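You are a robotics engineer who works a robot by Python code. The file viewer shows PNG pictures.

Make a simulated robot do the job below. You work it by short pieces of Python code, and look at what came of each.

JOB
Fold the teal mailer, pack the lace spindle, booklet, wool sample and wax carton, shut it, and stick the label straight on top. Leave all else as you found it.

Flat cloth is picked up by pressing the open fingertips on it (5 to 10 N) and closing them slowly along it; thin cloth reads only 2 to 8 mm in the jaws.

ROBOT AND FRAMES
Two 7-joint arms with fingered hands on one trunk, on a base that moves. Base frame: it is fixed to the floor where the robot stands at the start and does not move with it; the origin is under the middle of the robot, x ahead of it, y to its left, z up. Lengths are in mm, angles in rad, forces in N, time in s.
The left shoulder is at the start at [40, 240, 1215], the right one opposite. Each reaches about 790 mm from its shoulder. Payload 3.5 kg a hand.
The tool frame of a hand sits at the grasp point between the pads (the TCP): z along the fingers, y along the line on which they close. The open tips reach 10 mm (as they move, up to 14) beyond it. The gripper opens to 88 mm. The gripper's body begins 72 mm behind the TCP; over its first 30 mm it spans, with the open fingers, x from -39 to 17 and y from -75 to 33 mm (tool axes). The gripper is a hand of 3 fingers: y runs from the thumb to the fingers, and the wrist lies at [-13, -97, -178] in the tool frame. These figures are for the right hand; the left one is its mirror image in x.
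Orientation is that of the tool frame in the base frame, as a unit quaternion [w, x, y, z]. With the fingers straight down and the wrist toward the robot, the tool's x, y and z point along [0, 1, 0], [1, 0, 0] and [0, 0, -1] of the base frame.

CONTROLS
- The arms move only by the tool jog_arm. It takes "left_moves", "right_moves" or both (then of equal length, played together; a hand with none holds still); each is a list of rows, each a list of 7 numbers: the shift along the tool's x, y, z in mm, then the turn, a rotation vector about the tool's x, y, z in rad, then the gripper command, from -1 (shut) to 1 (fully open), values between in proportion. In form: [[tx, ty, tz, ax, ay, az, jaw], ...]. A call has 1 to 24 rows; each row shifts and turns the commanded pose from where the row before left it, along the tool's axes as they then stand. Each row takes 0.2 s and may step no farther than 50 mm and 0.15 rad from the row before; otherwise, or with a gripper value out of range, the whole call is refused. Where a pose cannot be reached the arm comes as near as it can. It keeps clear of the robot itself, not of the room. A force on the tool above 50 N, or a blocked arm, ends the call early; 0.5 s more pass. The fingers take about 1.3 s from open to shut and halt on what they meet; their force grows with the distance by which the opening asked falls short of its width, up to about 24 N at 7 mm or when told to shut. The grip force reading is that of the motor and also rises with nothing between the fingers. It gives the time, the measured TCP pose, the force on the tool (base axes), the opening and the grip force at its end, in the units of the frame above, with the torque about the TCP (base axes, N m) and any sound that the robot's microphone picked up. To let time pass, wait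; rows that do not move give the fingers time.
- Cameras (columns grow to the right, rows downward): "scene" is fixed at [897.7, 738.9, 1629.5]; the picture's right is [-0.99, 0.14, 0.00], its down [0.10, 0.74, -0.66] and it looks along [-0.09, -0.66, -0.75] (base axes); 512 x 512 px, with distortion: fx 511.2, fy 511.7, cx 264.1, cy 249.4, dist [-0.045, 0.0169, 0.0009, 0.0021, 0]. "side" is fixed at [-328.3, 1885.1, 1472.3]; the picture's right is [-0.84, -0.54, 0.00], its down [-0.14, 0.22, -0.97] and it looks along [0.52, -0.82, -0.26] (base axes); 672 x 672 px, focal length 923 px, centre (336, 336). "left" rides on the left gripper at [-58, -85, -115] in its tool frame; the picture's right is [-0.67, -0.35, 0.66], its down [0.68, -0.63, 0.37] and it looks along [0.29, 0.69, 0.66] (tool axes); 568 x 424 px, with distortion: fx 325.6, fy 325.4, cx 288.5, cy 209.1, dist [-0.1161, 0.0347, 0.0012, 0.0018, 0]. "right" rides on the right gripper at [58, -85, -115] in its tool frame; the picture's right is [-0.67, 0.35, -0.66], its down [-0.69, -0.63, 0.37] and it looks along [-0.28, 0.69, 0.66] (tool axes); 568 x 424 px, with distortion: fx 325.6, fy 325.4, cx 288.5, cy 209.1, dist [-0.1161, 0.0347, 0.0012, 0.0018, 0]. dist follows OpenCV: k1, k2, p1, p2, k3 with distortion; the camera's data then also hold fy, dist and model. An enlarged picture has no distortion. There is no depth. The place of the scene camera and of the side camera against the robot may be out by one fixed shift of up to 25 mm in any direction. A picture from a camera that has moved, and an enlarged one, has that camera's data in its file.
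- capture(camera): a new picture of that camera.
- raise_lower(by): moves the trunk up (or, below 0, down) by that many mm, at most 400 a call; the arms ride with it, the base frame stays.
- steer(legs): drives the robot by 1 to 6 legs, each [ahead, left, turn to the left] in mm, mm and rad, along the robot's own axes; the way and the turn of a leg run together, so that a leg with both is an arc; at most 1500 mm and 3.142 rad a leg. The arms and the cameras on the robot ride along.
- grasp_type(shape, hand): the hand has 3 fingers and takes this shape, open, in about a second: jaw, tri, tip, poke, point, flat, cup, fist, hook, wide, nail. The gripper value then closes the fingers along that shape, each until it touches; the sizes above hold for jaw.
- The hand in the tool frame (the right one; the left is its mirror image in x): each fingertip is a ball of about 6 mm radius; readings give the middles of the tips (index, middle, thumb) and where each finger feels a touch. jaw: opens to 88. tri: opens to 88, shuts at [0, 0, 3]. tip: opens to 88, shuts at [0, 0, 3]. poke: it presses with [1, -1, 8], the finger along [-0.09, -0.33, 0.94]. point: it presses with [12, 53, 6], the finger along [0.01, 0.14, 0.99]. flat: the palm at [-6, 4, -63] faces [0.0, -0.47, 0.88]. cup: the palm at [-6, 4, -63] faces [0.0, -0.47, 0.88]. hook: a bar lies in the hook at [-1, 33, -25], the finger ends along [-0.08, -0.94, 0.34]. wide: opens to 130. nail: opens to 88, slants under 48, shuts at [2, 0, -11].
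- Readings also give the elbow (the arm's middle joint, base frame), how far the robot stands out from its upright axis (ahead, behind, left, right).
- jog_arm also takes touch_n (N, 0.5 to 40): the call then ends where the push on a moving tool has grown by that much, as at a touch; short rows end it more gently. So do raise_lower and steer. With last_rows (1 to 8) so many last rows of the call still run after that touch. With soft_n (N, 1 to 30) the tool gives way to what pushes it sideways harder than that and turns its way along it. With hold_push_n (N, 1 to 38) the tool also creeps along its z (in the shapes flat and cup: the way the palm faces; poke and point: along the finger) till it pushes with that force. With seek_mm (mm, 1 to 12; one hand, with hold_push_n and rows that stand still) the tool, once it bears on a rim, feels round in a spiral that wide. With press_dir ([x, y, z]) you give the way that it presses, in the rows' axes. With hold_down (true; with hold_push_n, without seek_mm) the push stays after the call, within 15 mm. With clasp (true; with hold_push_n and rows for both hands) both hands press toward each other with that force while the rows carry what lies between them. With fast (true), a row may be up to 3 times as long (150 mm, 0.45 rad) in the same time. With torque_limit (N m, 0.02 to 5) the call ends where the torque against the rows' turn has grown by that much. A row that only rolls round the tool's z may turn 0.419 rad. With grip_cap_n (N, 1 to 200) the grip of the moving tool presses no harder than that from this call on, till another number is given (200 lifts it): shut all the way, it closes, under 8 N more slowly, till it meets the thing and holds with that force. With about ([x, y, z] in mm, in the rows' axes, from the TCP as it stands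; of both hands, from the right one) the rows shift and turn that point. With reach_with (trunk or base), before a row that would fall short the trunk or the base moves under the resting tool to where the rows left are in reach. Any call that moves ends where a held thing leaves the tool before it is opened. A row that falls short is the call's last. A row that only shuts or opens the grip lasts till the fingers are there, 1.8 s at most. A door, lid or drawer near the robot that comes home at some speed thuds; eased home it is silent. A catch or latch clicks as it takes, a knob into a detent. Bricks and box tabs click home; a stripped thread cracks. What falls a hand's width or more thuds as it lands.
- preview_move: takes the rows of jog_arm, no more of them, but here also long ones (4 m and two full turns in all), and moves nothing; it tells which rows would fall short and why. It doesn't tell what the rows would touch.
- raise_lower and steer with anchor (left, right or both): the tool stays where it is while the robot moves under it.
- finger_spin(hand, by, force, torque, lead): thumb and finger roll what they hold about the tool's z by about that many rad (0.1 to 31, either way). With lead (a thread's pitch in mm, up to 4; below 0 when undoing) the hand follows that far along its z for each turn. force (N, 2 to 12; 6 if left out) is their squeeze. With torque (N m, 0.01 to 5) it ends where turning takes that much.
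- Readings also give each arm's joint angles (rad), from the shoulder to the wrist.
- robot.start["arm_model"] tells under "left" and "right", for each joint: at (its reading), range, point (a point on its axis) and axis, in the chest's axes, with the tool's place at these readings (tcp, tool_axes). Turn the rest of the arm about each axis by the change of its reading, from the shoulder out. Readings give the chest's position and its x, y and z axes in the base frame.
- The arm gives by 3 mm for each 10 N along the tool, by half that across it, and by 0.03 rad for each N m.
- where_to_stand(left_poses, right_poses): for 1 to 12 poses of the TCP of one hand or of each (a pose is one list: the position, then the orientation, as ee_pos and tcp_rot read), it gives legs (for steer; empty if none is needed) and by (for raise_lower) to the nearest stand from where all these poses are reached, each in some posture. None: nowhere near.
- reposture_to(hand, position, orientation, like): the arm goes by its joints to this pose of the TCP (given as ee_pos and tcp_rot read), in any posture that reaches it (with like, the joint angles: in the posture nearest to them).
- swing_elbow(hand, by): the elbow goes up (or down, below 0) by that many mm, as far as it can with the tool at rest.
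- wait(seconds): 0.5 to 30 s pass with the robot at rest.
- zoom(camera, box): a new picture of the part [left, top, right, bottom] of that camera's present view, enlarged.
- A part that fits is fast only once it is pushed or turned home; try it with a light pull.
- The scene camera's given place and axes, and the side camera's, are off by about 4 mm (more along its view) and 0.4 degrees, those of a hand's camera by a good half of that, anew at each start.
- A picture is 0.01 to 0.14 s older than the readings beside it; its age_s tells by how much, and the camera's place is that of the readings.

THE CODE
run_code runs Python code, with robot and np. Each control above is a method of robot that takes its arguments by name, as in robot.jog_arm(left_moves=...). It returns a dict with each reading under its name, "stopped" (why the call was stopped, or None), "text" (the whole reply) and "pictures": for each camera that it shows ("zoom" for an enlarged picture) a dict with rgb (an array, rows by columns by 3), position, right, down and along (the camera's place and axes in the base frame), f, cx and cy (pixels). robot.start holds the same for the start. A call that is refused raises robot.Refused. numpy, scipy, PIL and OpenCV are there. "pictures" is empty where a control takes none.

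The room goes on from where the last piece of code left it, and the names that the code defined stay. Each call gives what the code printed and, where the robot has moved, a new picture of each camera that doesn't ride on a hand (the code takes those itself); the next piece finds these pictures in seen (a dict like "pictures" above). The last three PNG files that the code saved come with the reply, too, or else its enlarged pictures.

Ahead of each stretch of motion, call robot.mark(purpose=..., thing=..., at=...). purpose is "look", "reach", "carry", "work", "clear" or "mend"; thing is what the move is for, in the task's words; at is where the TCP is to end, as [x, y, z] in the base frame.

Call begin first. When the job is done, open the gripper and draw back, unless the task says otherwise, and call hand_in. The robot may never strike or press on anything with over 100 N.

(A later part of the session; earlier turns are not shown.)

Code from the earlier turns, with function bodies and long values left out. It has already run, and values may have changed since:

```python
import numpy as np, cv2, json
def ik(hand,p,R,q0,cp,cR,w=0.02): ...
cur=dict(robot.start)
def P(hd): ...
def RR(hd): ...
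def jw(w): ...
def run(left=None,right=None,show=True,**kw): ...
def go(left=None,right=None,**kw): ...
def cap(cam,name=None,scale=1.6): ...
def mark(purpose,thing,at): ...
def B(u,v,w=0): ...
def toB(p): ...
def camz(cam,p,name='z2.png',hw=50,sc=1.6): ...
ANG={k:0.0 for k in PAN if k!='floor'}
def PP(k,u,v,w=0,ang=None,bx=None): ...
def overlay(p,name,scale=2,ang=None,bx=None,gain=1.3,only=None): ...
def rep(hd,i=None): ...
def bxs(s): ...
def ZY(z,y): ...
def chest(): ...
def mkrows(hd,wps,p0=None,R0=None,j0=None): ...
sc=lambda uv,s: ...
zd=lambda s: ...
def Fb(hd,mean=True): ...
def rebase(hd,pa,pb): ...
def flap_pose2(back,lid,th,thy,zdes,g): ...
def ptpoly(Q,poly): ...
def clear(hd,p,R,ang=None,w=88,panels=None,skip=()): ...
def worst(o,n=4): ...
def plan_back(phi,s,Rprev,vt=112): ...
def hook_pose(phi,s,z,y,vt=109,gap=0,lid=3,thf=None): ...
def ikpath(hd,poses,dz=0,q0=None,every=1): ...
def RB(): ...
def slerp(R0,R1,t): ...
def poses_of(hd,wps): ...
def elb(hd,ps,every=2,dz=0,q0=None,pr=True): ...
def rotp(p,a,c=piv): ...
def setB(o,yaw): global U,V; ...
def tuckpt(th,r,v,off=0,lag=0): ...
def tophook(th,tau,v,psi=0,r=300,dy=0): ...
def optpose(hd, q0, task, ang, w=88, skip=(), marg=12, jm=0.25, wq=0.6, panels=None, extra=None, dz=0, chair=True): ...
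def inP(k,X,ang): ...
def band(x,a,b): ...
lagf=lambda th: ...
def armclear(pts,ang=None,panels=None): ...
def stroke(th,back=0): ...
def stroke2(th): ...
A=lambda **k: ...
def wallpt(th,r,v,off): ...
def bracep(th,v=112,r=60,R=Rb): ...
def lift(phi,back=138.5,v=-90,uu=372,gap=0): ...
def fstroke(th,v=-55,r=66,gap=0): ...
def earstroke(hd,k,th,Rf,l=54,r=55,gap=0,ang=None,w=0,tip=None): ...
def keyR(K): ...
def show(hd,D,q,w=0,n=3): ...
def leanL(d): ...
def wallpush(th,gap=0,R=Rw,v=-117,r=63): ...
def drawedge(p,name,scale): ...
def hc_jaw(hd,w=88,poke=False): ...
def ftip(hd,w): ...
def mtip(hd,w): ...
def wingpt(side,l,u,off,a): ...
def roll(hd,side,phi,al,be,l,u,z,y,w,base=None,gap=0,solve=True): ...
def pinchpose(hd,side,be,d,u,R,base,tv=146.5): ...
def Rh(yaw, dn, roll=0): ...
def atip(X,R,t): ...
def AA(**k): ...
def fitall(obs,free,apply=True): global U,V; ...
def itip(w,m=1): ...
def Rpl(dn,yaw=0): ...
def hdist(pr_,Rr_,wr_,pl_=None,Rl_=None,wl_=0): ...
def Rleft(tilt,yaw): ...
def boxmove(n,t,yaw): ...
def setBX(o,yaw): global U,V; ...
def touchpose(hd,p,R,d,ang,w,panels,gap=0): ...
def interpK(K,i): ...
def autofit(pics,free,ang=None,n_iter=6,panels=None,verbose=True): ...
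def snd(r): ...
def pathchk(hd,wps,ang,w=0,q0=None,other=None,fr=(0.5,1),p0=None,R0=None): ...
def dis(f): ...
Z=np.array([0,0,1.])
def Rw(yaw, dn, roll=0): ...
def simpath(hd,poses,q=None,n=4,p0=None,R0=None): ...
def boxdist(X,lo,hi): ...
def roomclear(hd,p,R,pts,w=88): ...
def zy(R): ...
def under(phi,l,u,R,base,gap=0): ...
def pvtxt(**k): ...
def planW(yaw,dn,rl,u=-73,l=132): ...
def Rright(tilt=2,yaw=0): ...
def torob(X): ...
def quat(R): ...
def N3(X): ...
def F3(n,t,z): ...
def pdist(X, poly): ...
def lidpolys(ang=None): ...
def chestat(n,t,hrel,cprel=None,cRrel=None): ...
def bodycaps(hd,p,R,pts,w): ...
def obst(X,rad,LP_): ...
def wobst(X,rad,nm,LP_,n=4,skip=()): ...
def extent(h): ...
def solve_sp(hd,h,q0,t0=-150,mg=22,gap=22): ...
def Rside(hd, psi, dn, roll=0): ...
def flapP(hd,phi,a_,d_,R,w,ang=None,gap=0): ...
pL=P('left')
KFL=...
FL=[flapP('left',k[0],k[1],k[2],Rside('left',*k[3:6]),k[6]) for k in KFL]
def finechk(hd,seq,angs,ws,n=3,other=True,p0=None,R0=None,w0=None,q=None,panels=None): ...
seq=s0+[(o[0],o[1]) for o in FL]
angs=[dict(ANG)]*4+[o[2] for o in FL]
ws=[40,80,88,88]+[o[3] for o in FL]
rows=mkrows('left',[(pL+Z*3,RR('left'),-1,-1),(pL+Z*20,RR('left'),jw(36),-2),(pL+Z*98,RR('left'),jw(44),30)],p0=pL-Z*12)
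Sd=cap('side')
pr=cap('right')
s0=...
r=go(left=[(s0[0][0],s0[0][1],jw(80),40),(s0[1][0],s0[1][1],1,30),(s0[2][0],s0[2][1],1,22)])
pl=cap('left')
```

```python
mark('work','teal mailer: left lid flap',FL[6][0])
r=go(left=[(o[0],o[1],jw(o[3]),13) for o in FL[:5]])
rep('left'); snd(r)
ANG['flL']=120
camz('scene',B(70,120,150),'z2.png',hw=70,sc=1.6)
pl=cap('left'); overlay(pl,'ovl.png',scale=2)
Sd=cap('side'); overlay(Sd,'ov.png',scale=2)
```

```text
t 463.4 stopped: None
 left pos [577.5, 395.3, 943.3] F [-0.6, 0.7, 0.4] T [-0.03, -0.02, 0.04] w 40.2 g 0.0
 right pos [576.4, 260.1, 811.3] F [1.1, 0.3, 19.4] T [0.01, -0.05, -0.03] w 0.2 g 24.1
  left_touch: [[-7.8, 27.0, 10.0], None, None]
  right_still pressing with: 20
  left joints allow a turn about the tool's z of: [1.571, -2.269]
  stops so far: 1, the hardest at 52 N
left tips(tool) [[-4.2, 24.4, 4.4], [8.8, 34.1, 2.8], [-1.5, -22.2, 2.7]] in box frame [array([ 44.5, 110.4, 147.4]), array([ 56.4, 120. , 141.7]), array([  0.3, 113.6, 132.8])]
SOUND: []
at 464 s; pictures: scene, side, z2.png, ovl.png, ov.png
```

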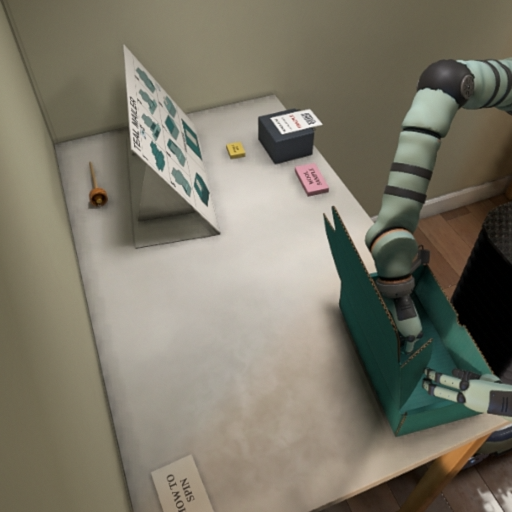

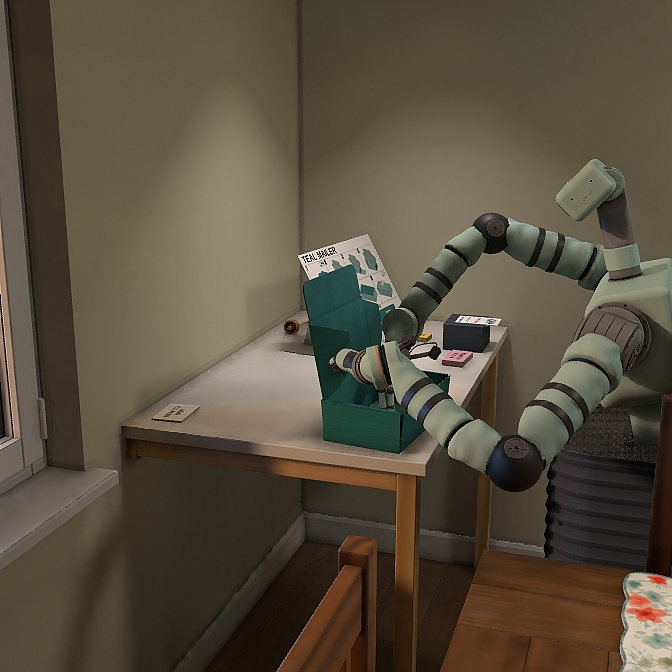

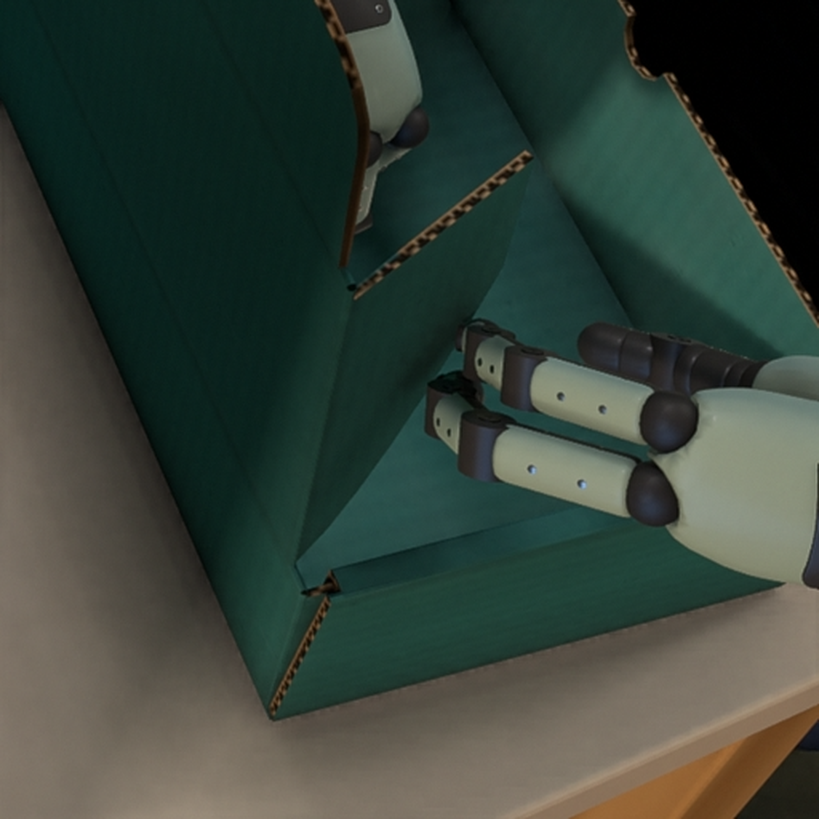

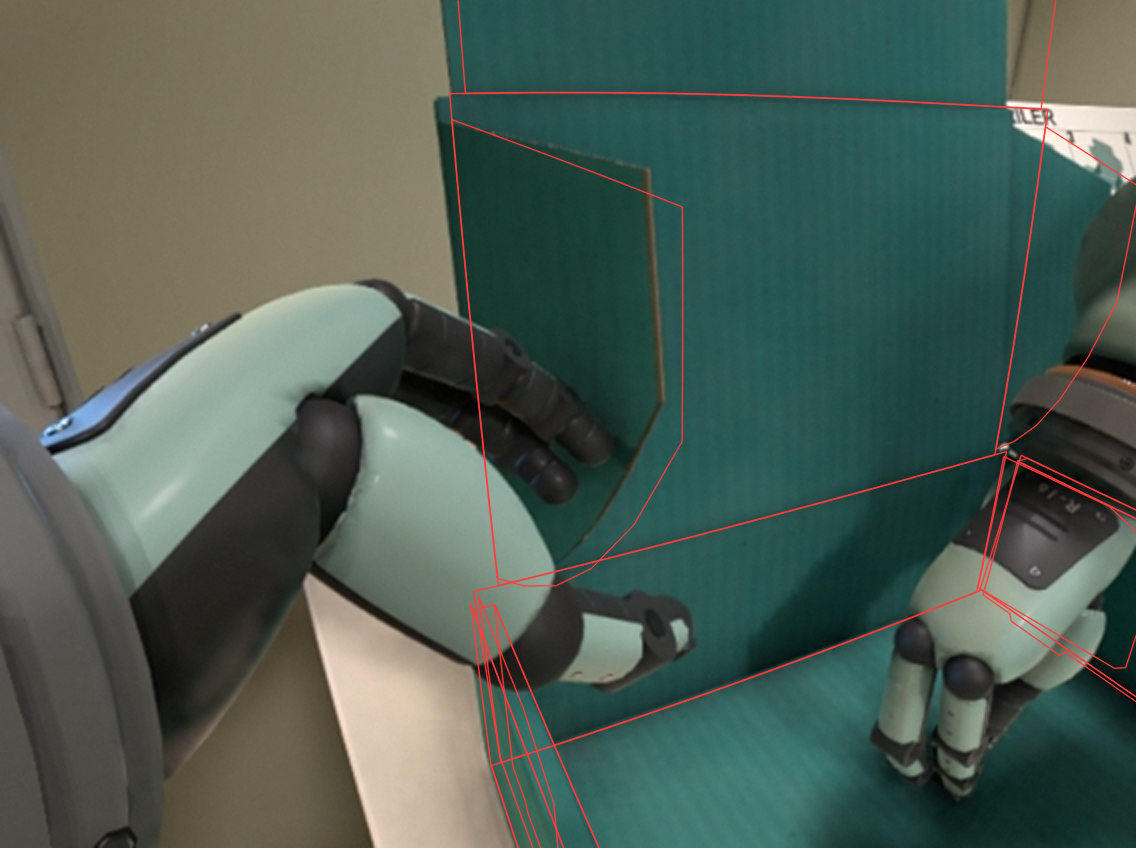

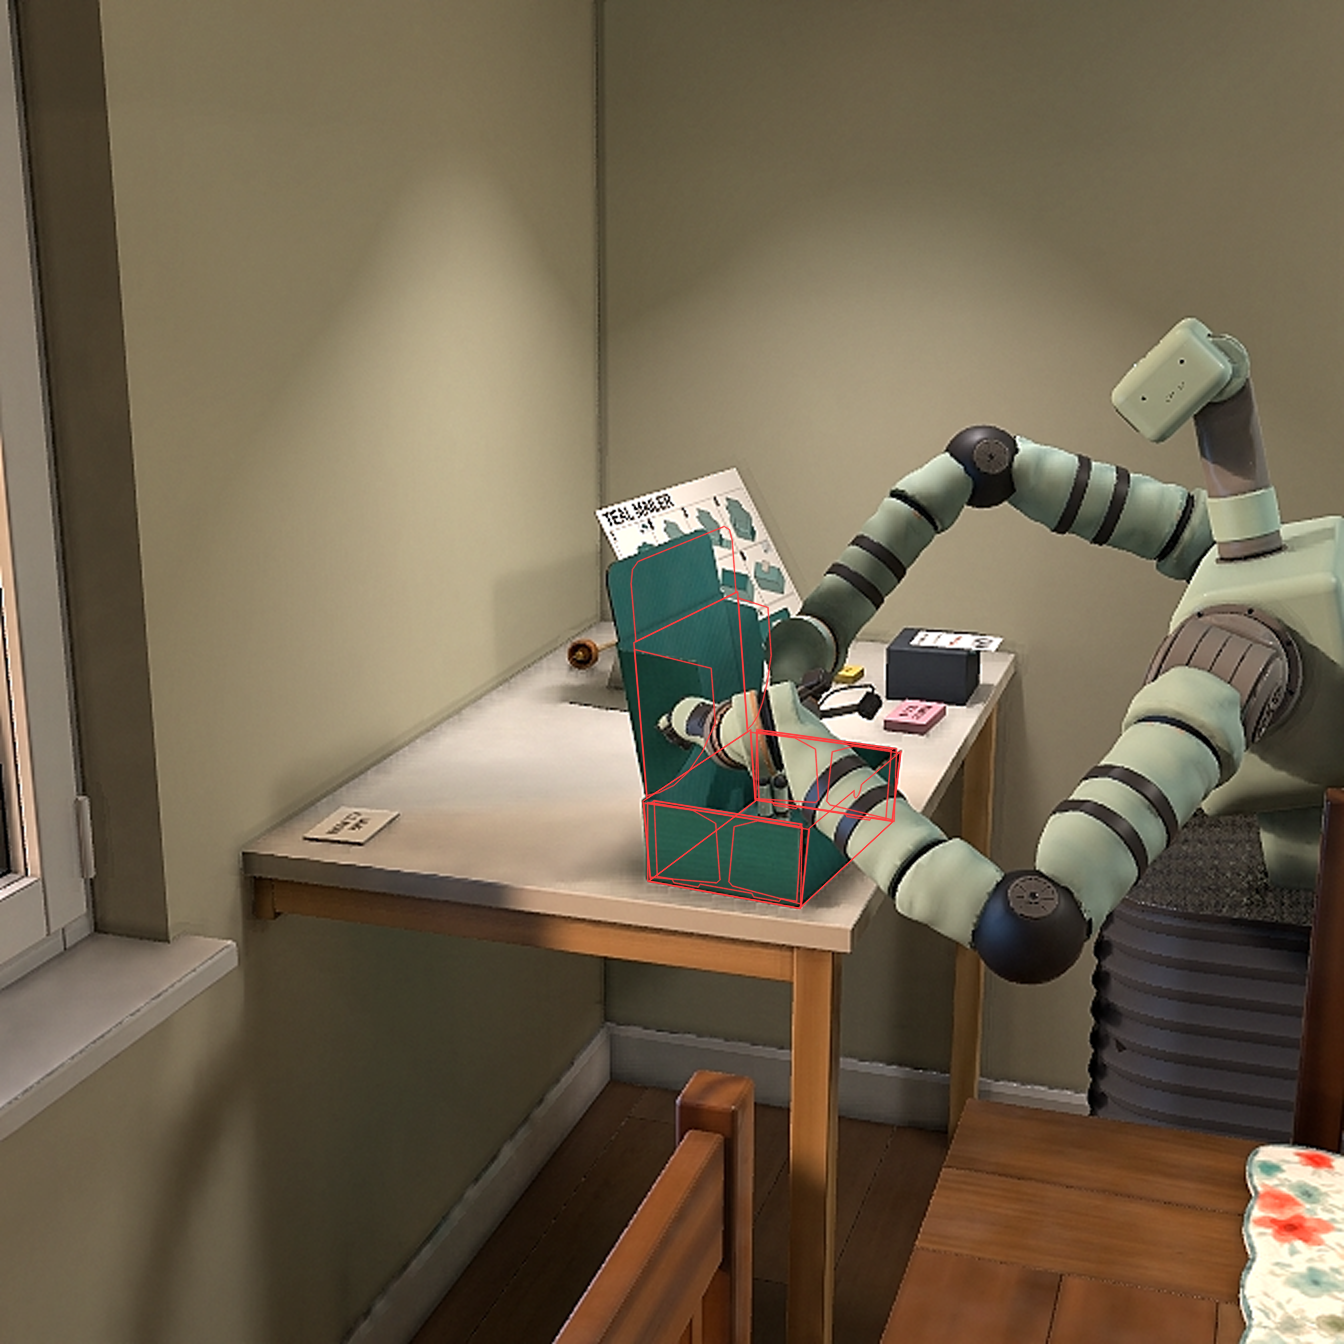

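```python
obs=[(pl,sc((649,169),2),'flL',(292,201,-3)),(pl,sc((663,402),2),'flL',(236,201,-3)),(pl,sc((436,98),2),'lid',(325,127,-1.5)),(pl,sc((1006,104),2),'lid',(325,-122.5,-1.5)),(Sd,sc((619,651),2),'lid',(325,127,-1.5))]
fitall(obs,['lid','flL'],True)
print(ANG['lid'],ANG['flL'])
def inpan(k,X,ang=None):
    o=PP(k,0,0,0,ang=ang); e=np.array([PP(k,1,0,0,ang=ang)-o,PP(k,0,1,0,ang=ang)-o,PP(k,0,0,1,ang=ang)-o]); return e@(X-o)
for t in cur['left_fingertips']:
    print((inpan('flL',P('left')+RR('left')@np.array(t))-np.array([165,127,0])).round(1))
```

```text
{'lid': np.float64(-6.3), 'flL': np.float64(0.2)}
fit [570.9 277.  803.4] 7.18 nt [622.5 123.1] {'front': 85.2, 'back': 84.9, 'lid': -6.3, 'efL': 90.0, 'ebL': 90.0, 'flL': 120.2, 'sL': 90.0, 'tL': 90.0, 'iL': 90.0, 'efR': 90.0, 'ebR': 90.0, 'flR': 2.2, 'sR': 90.0, 'tR': 90.0, 'iR': 90.0} res [2.4 1.5 2.5 4.8 7.9]
-6.278304899134079 120.2236811279559
[ 55.7  57.  -15.6]
[ 52.5  41.2 -17.4]
[ 32.7  90.5 -38.7]
at 464 s; pictures: none, as the robot has not moved
```

```python
F2_=[flapP('left',140,56,47,Rside('left',68,38,25),40,ang=A(lid=-9)),flapP('left',158,56,47,Rside('left',58,38,28),40,ang=A(lid=-12))]
finechk('left',[(o[0],o[1]) for o in F2_],[o[2] for o in F2_],[40,40])
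r=go(left=[(o[0],o[1],jw(40),10) for o in F2_],touch_n=5)
rep('left'); snd(r)
ANG.update(flL=158,lid=-12)
zc=camz('scene',B(90,110,170),'z2.png',hw=60,sc=1.6)
pl=cap('left'); overlay(pl,'ovl.png',scale=2)
Sd=cap('side'); overlay(Sd,'ov.png',scale=2)
```

```text
[ 42.  95. 139.] e 0.0 [ 0.59  0.93 -0.05  1.96  1.46 -0.91  0.95] [('i3/flL', 0.1), ('m3/flL', 1.8), ('i2/flL', 6.8)] [('wrist/sL', 73.7)] [('p2/t3', 78.3)]
[ 57.  81. 136.] e 0.0 [ 0.6   0.8  -0.06  2.03  1.11 -0.99  1.19] [('m3/flL', 0.1), ('i3/flL', 0.2), ('m2/flL', 5.5)] [('wrist/sL', 58.1)] [('p2/t3', 62.3)]
t 466.6 stopped: None
 left pos [617.0, 364.1, 939.9] F [-0.7, 0.7, 1.1] T [0.01, -0.01, 0.01] w 39.0 g 0.0
 right pos [576.4, 260.1, 811.3] F [0.6, 0.0, 18.4] T [0.0, -0.04, 0.02] w 0.2 g 23.9
  left_touch: [[-1.8, 27.2, 10.2], [9.3, 41.2, -0.7], None]
  right_still pressing with: 20
  left joints allow a turn about the tool's z of: [0.349, -1.222]
  stops so far: 1, the hardest at 52 N
left tips(tool) [[-4.8, 25.9, 3.7], [8.8, 26.5, 4.0], [0.4, -27.0, 2.2]] in box frame [array([ 81. ,  80.6, 147.1]), array([ 83.2,  90.1, 137.6]), array([ 33.2,  73.4, 125. ])]
SOUND: []
at 467 s; pictures: scene, side, z2.png, ovl.png, ov.png
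```

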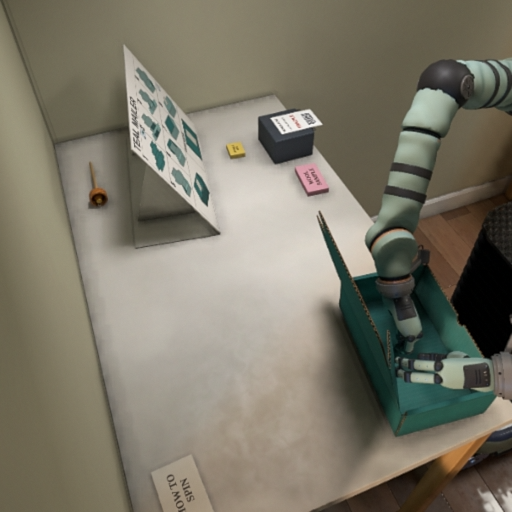

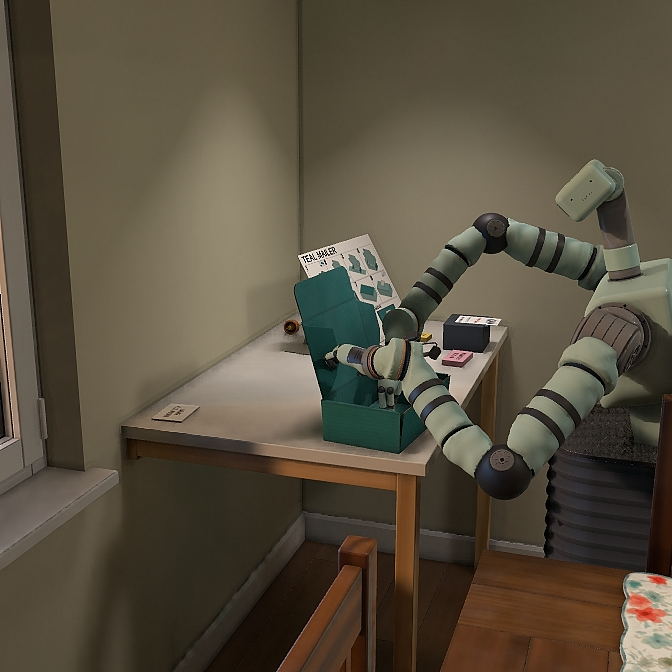

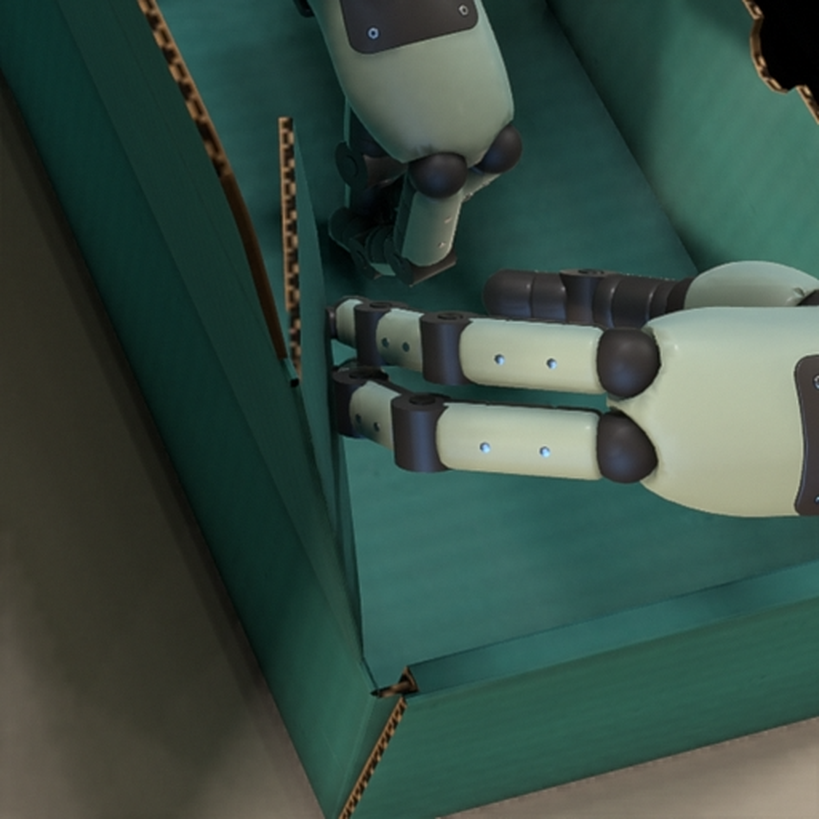

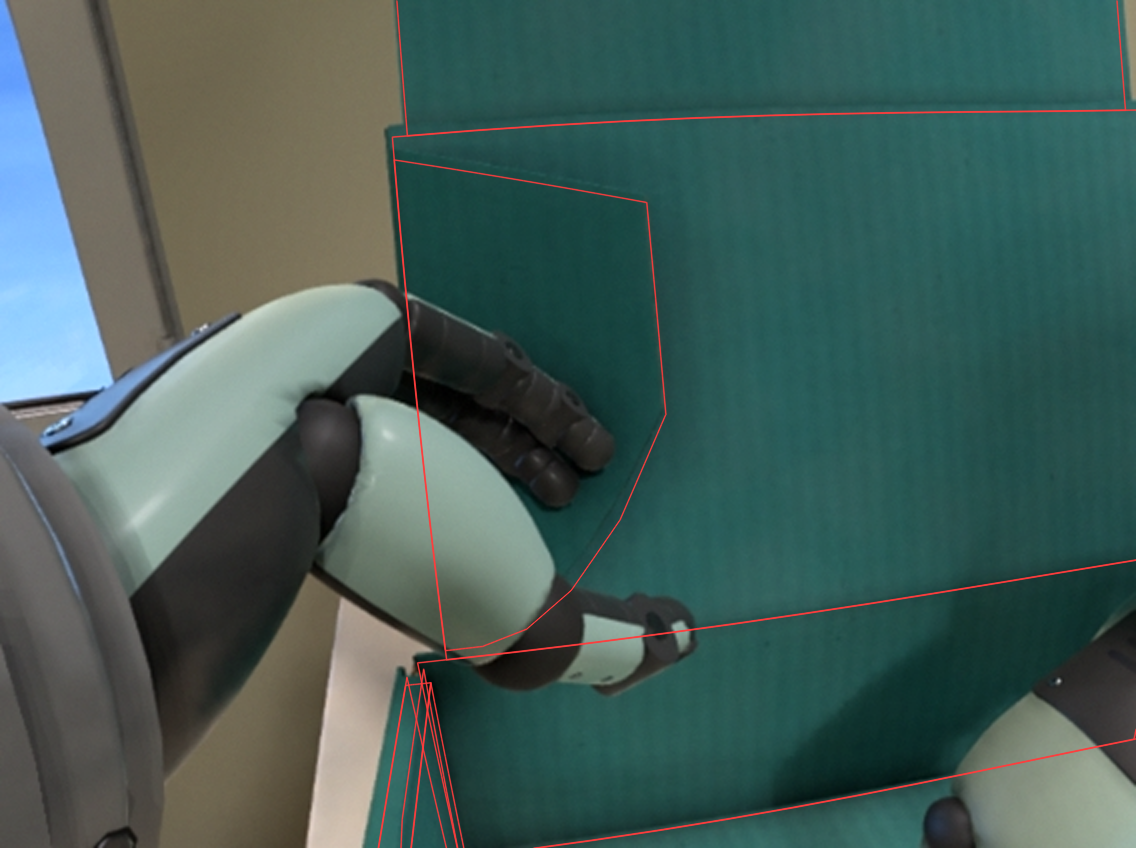

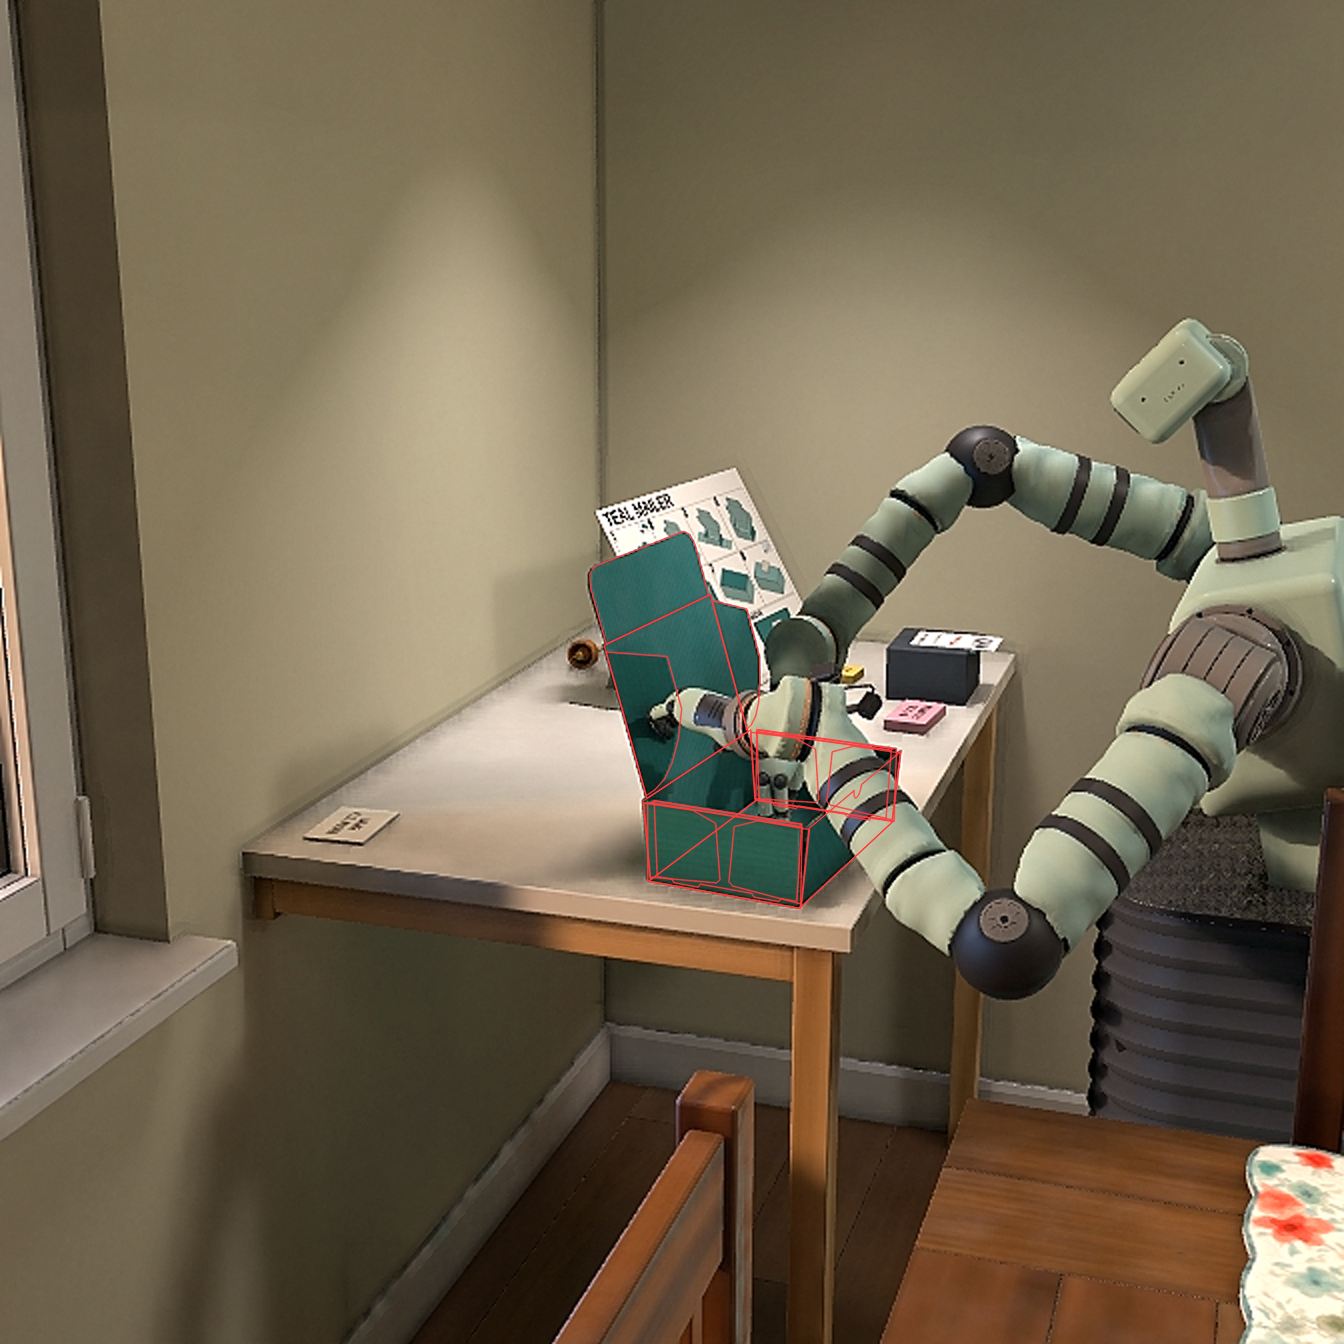

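```python
F3_=flapP('left',175,56,48,Rside('left',53,38,28),40,ang=A(lid=-14.5))
finechk('left',[(F3_[0],F3_[1])],[F3_[2]],[40])
r=go(left=[(F3_[0],F3_[1],jw(40),6)],touch_n=4)
rep('left'); snd(r)
ANG.update(flL=175,lid=-14.5)
zc=camz('scene',B(100,110,170),'z2.png',hw=45,sc=1.6)
overlay(zc,'ovz.png',scale=1.8) if zc is not None else None
Sd=cap('side'); overlay(Sd,'ov.png',scale=2)
```

```text
[ 71.  73. 133.] e 0.0 [ 0.64  0.76 -0.12  2.03  0.93 -1.03  1.35] [('m3/flL', 0.1), ('m2/flL', 3.3), ('i3/flL', 3.7)] [('wrist/sL', 51.4)] [('p2/t3', 55.4)]
t 467.8 stopped: None
 left pos [632.6, 356.8, 935.9] F [-1.6, 0.4, 1.8] T [0.02, -0.05, 0.08] w 39.8 g 0.2
 right pos [576.4, 260.1, 811.3] F [1.5, -0.5, 19.7] T [0.01, -0.07, 0.02] w 0.2 g 24.0
  left_touch: [None, [12.6, 30.5, 6.4], None]
  right_still pressing with: 20
  left joints allow a turn about the tool's z of: [0.524, -1.222]
  stops so far: 1, the hardest at 52 N
left tips(tool) [[-4.5, 26.1, 2.8], [9.3, 24.8, 3.2], [0.4, -27.0, 2.2]] in box frame [array([ 95.2,  74.3, 143.7]), array([ 95. ,  83.6, 133.4]), array([ 48.6,  62.3, 120.7])]
SOUND: []
at 468 s; pictures: scene, side, z2.png, ovz.png, ov.png
```

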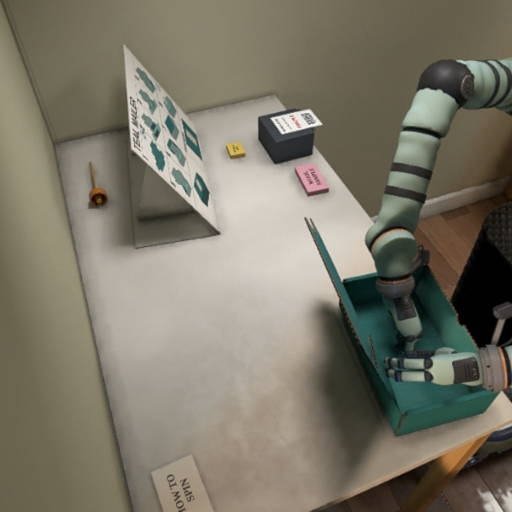

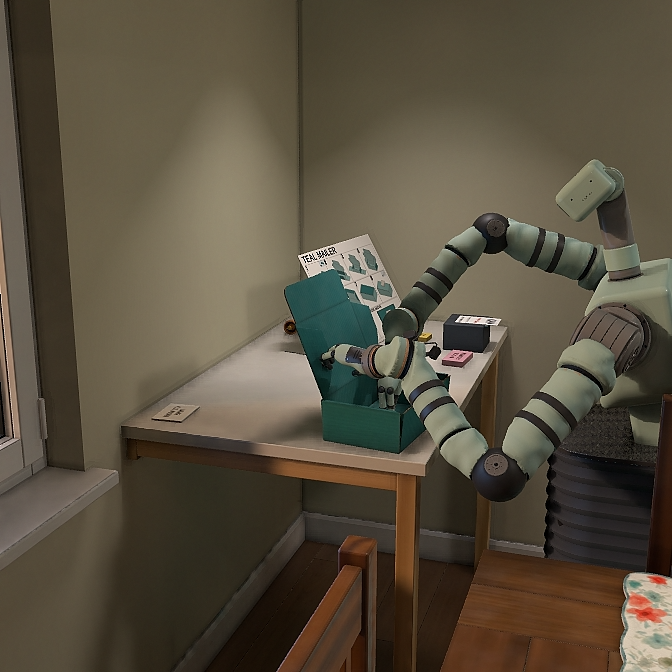

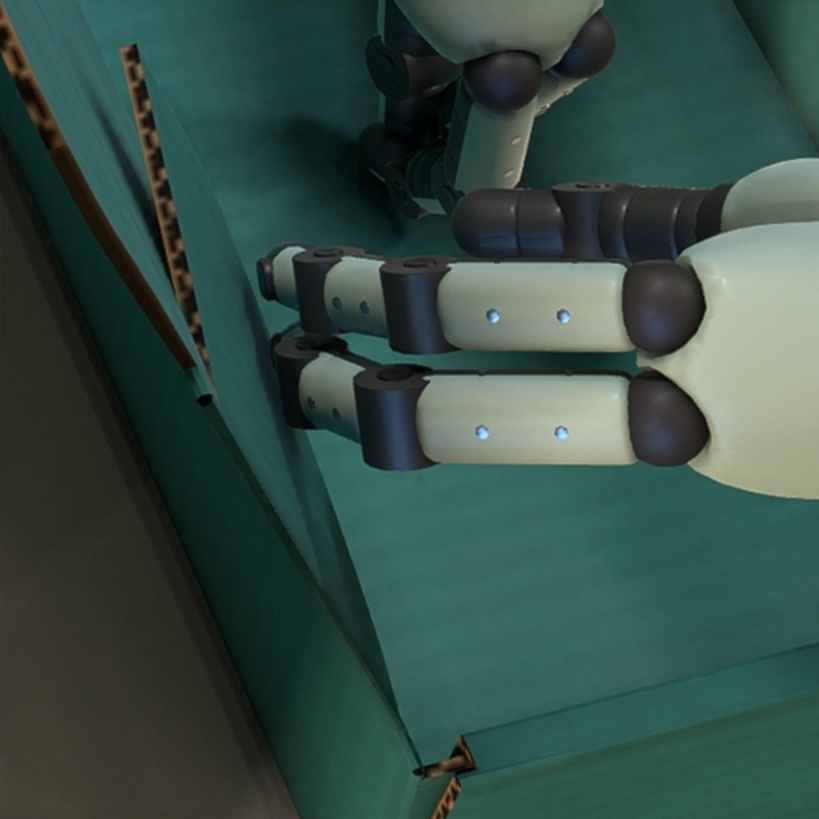

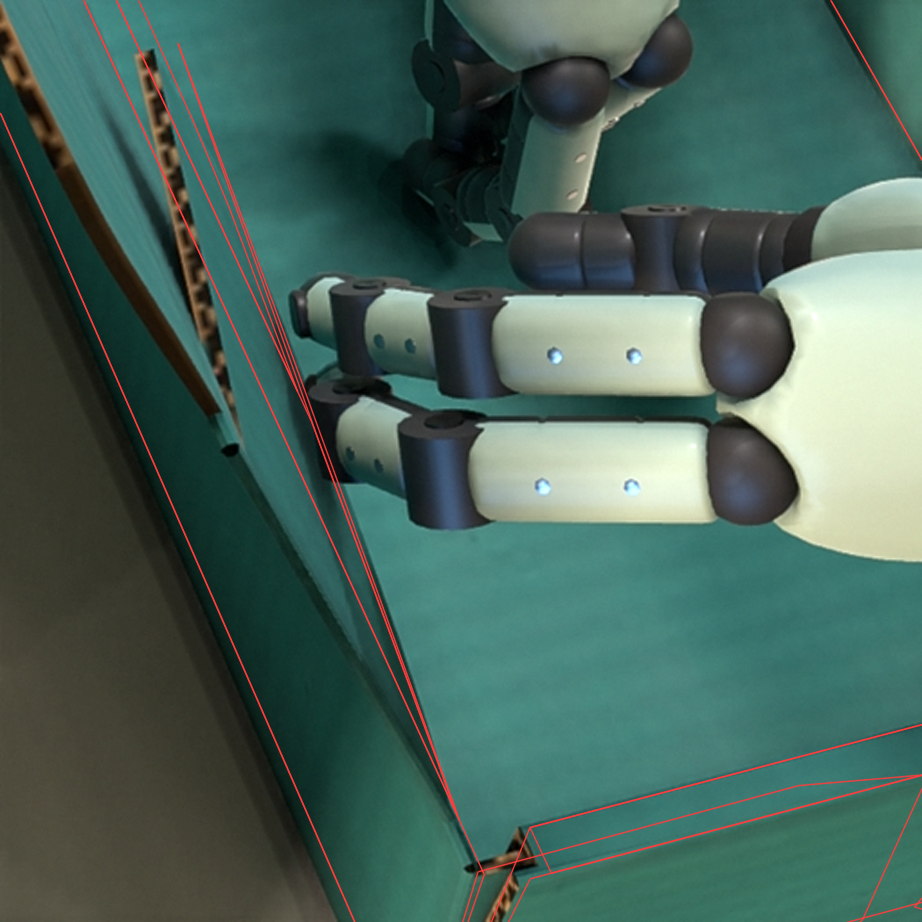

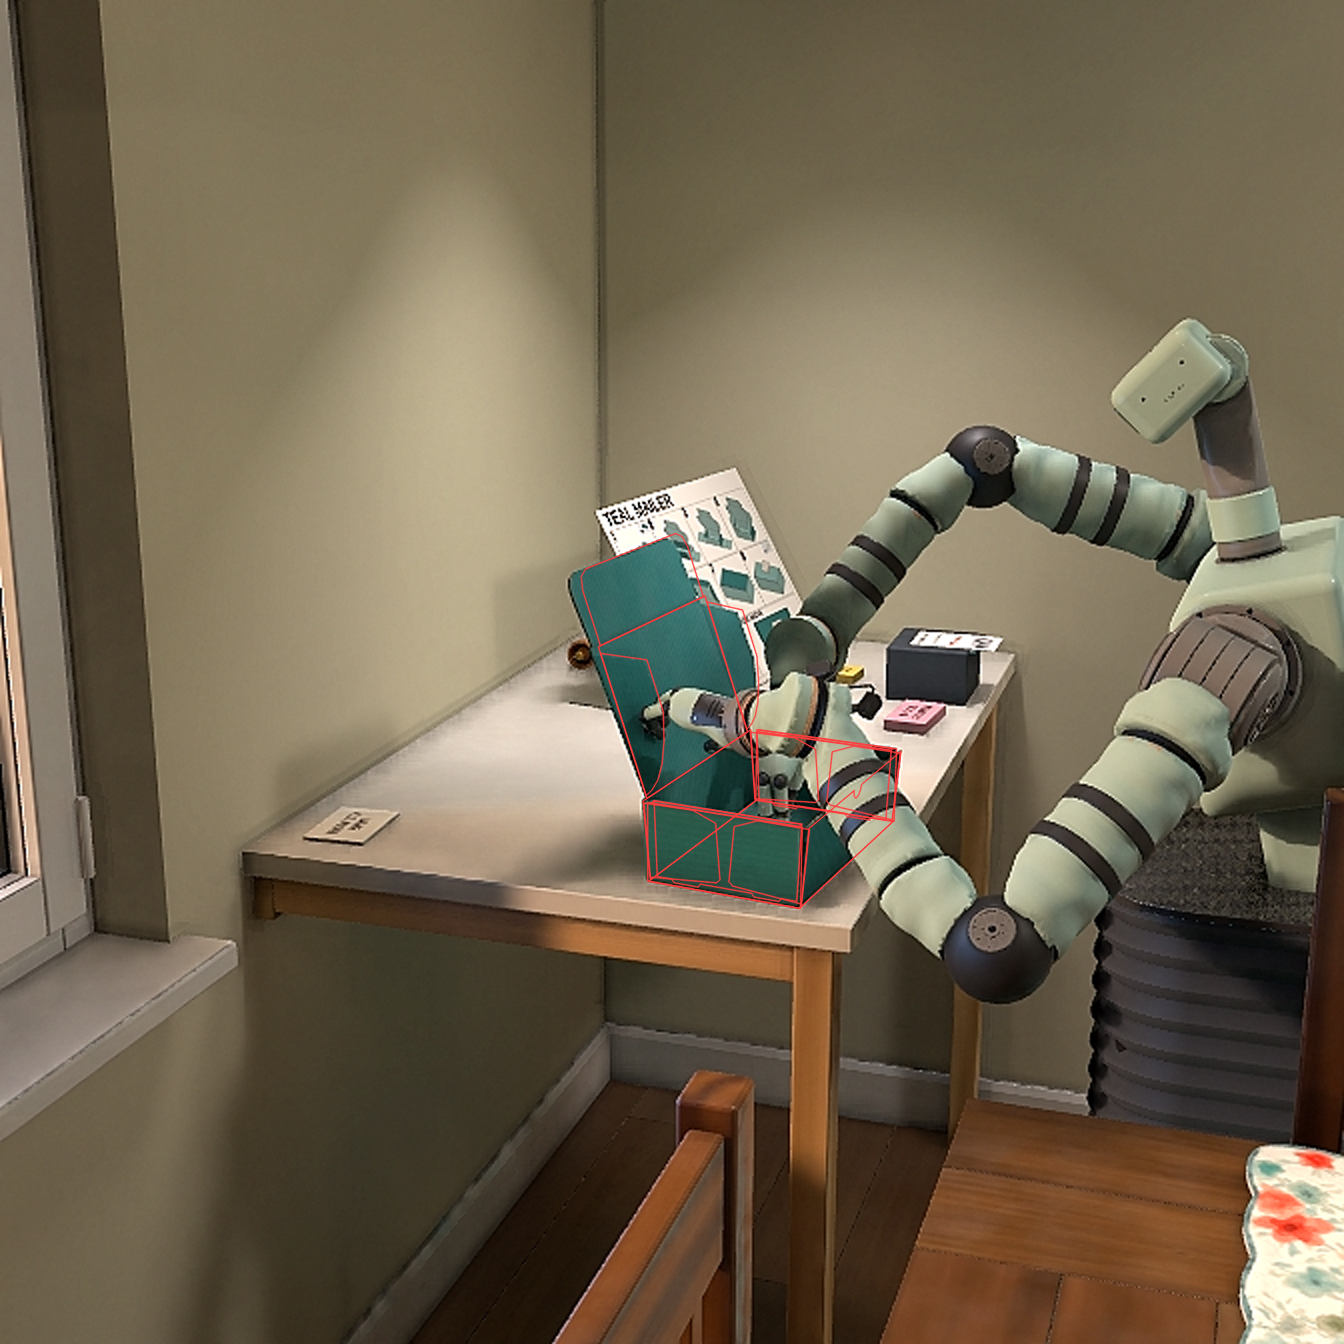

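```python
Rv_=RB()@ZY(np.array([0,0,-1.]),np.array([1.,0,0]))
R0_=RR('left')
sq=[(B(20,85,135),slerp(R0_,Rv_,0.15)),(B(-22,85,125),slerp(R0_,Rv_,0.55)),(B(-5,68,70),Rv_),(B(0,66,14),Rv_)]
an=A(flL=88,lid=-10)
finechk('left',sq,[A(flL=125,lid=-13),an,an,an],[40,30,0,0],n=4)
print(pvtxt(left=[(p,R,-1,30) for p,R in sq]))
```

```text
[ 20.  85. 135.] e 0.0 [ 0.57  0.91 -0.08  2.2   1.06 -1.18  1.43] [('i2/flL', -8.4), ('i3/flL', -7.2), ('m2/flL', -7.1)] [('wrist/sL', 55.7)] [('p2/t3', 54.6)]
[-22.  85. 125.] e 0.0 [ 0.72  1.12 -0.21  2.3   1.31 -1.54  1.56] [('i2/flL', 4.6), ('i3/flL', 5.9), ('m2/flL', 6.6)] [('wrist/sL', 79.7)] [('p1/t3', 65.9)]
[-5. 68. 70.] e 0.0 [ 1.03  1.   -0.58  2.12  1.42 -1.92  1.59] [('m1/flL', 28.4), ('p2/flL', 29.3), ('m2/flL', 29.6)] [('wrist/flL', 70.9)] [('m1/i2', 37.9)]
[ 0. 66. 14.] e 0.0 [ 0.92  0.94 -0.63  2.07  1.22 -1.79  1.51] [('i3/floor', 5.0), ('m3/floor', 5.0), ('t3/floor', 5.0)] [('wrist/front', 22.1)] [('m1/i2', 31.0)]
10 rows: every row is in reach
at 468 s; pictures: scene, side
```

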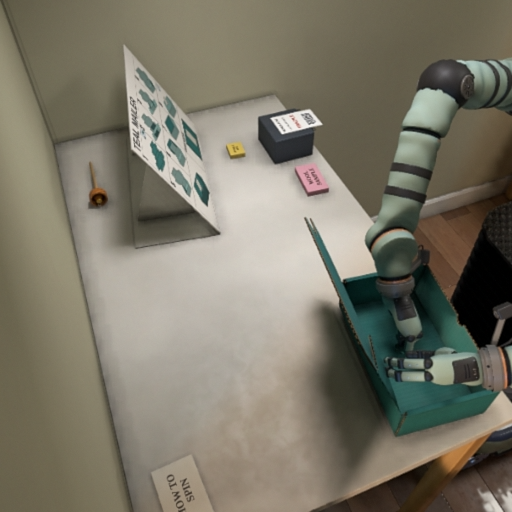

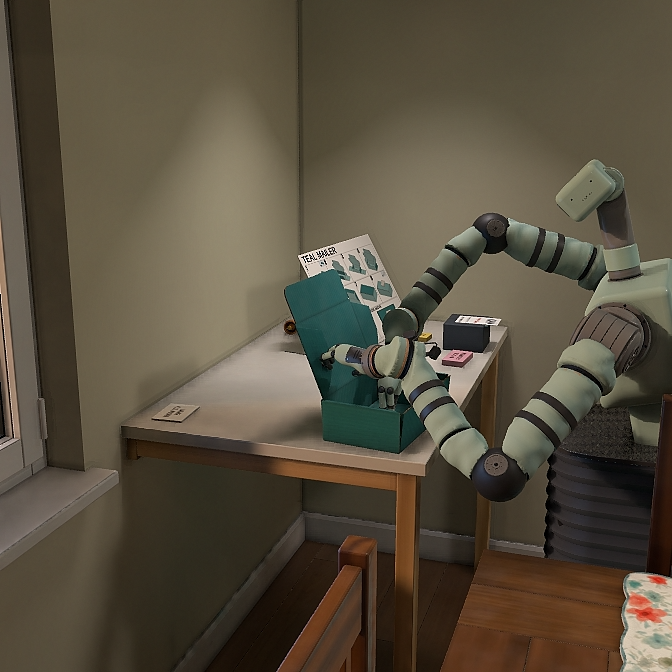

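```python
mark('reach','teal mailer: floor, to hold it',B(2,66,8))
r=go(left=[(sq[0][0],sq[0][1],jw(40),15),(sq[1][0],sq[1][1],jw(20),22),(sq[2][0],sq[2][1],jw(2),25),(B(2,66,13),Rv_,jw(2),20)])
rep('left')
Sd=cap('side'); 
ANG.update(flL=88,lid=-10)
zc=camz('scene',B(80,110,170),'z2.png',hw=60,sc=1.6)
overlay(zc,'ovz.png',scale=1.8)
overlay(Sd,'ov.png',scale=2)
```

```text
t 470.8 stopped: None
 left pos [564.8, 341.6, 814.6] F [0.2, 0.0, -0.3] T [0.0, -0.02, 0.02] w 2.9 g 0.0
 right pos [576.4, 260.1, 811.3] F [0.6, 1.0, 19.4] T [0.01, -0.05, -0.03] w 0.2 g 23.7
  right_still pressing with: 20
  left joints allow a turn about the tool's z of: [2.618, -0.873]
  stops so far: 1, the hardest at 52 N
left tips(tool) [[-5.8, 6.0, 2.8], [8.7, 6.4, 2.6], [0.1, -7.3, 2.5]] in box frame [array([ 8. , 59. ,  8.4]), array([ 8.4, 73.5,  8.6]), array([-5.3, 65. ,  8.7])]
at 471 s; pictures: scene, side, z2.png, ovz.png, ov.png
```

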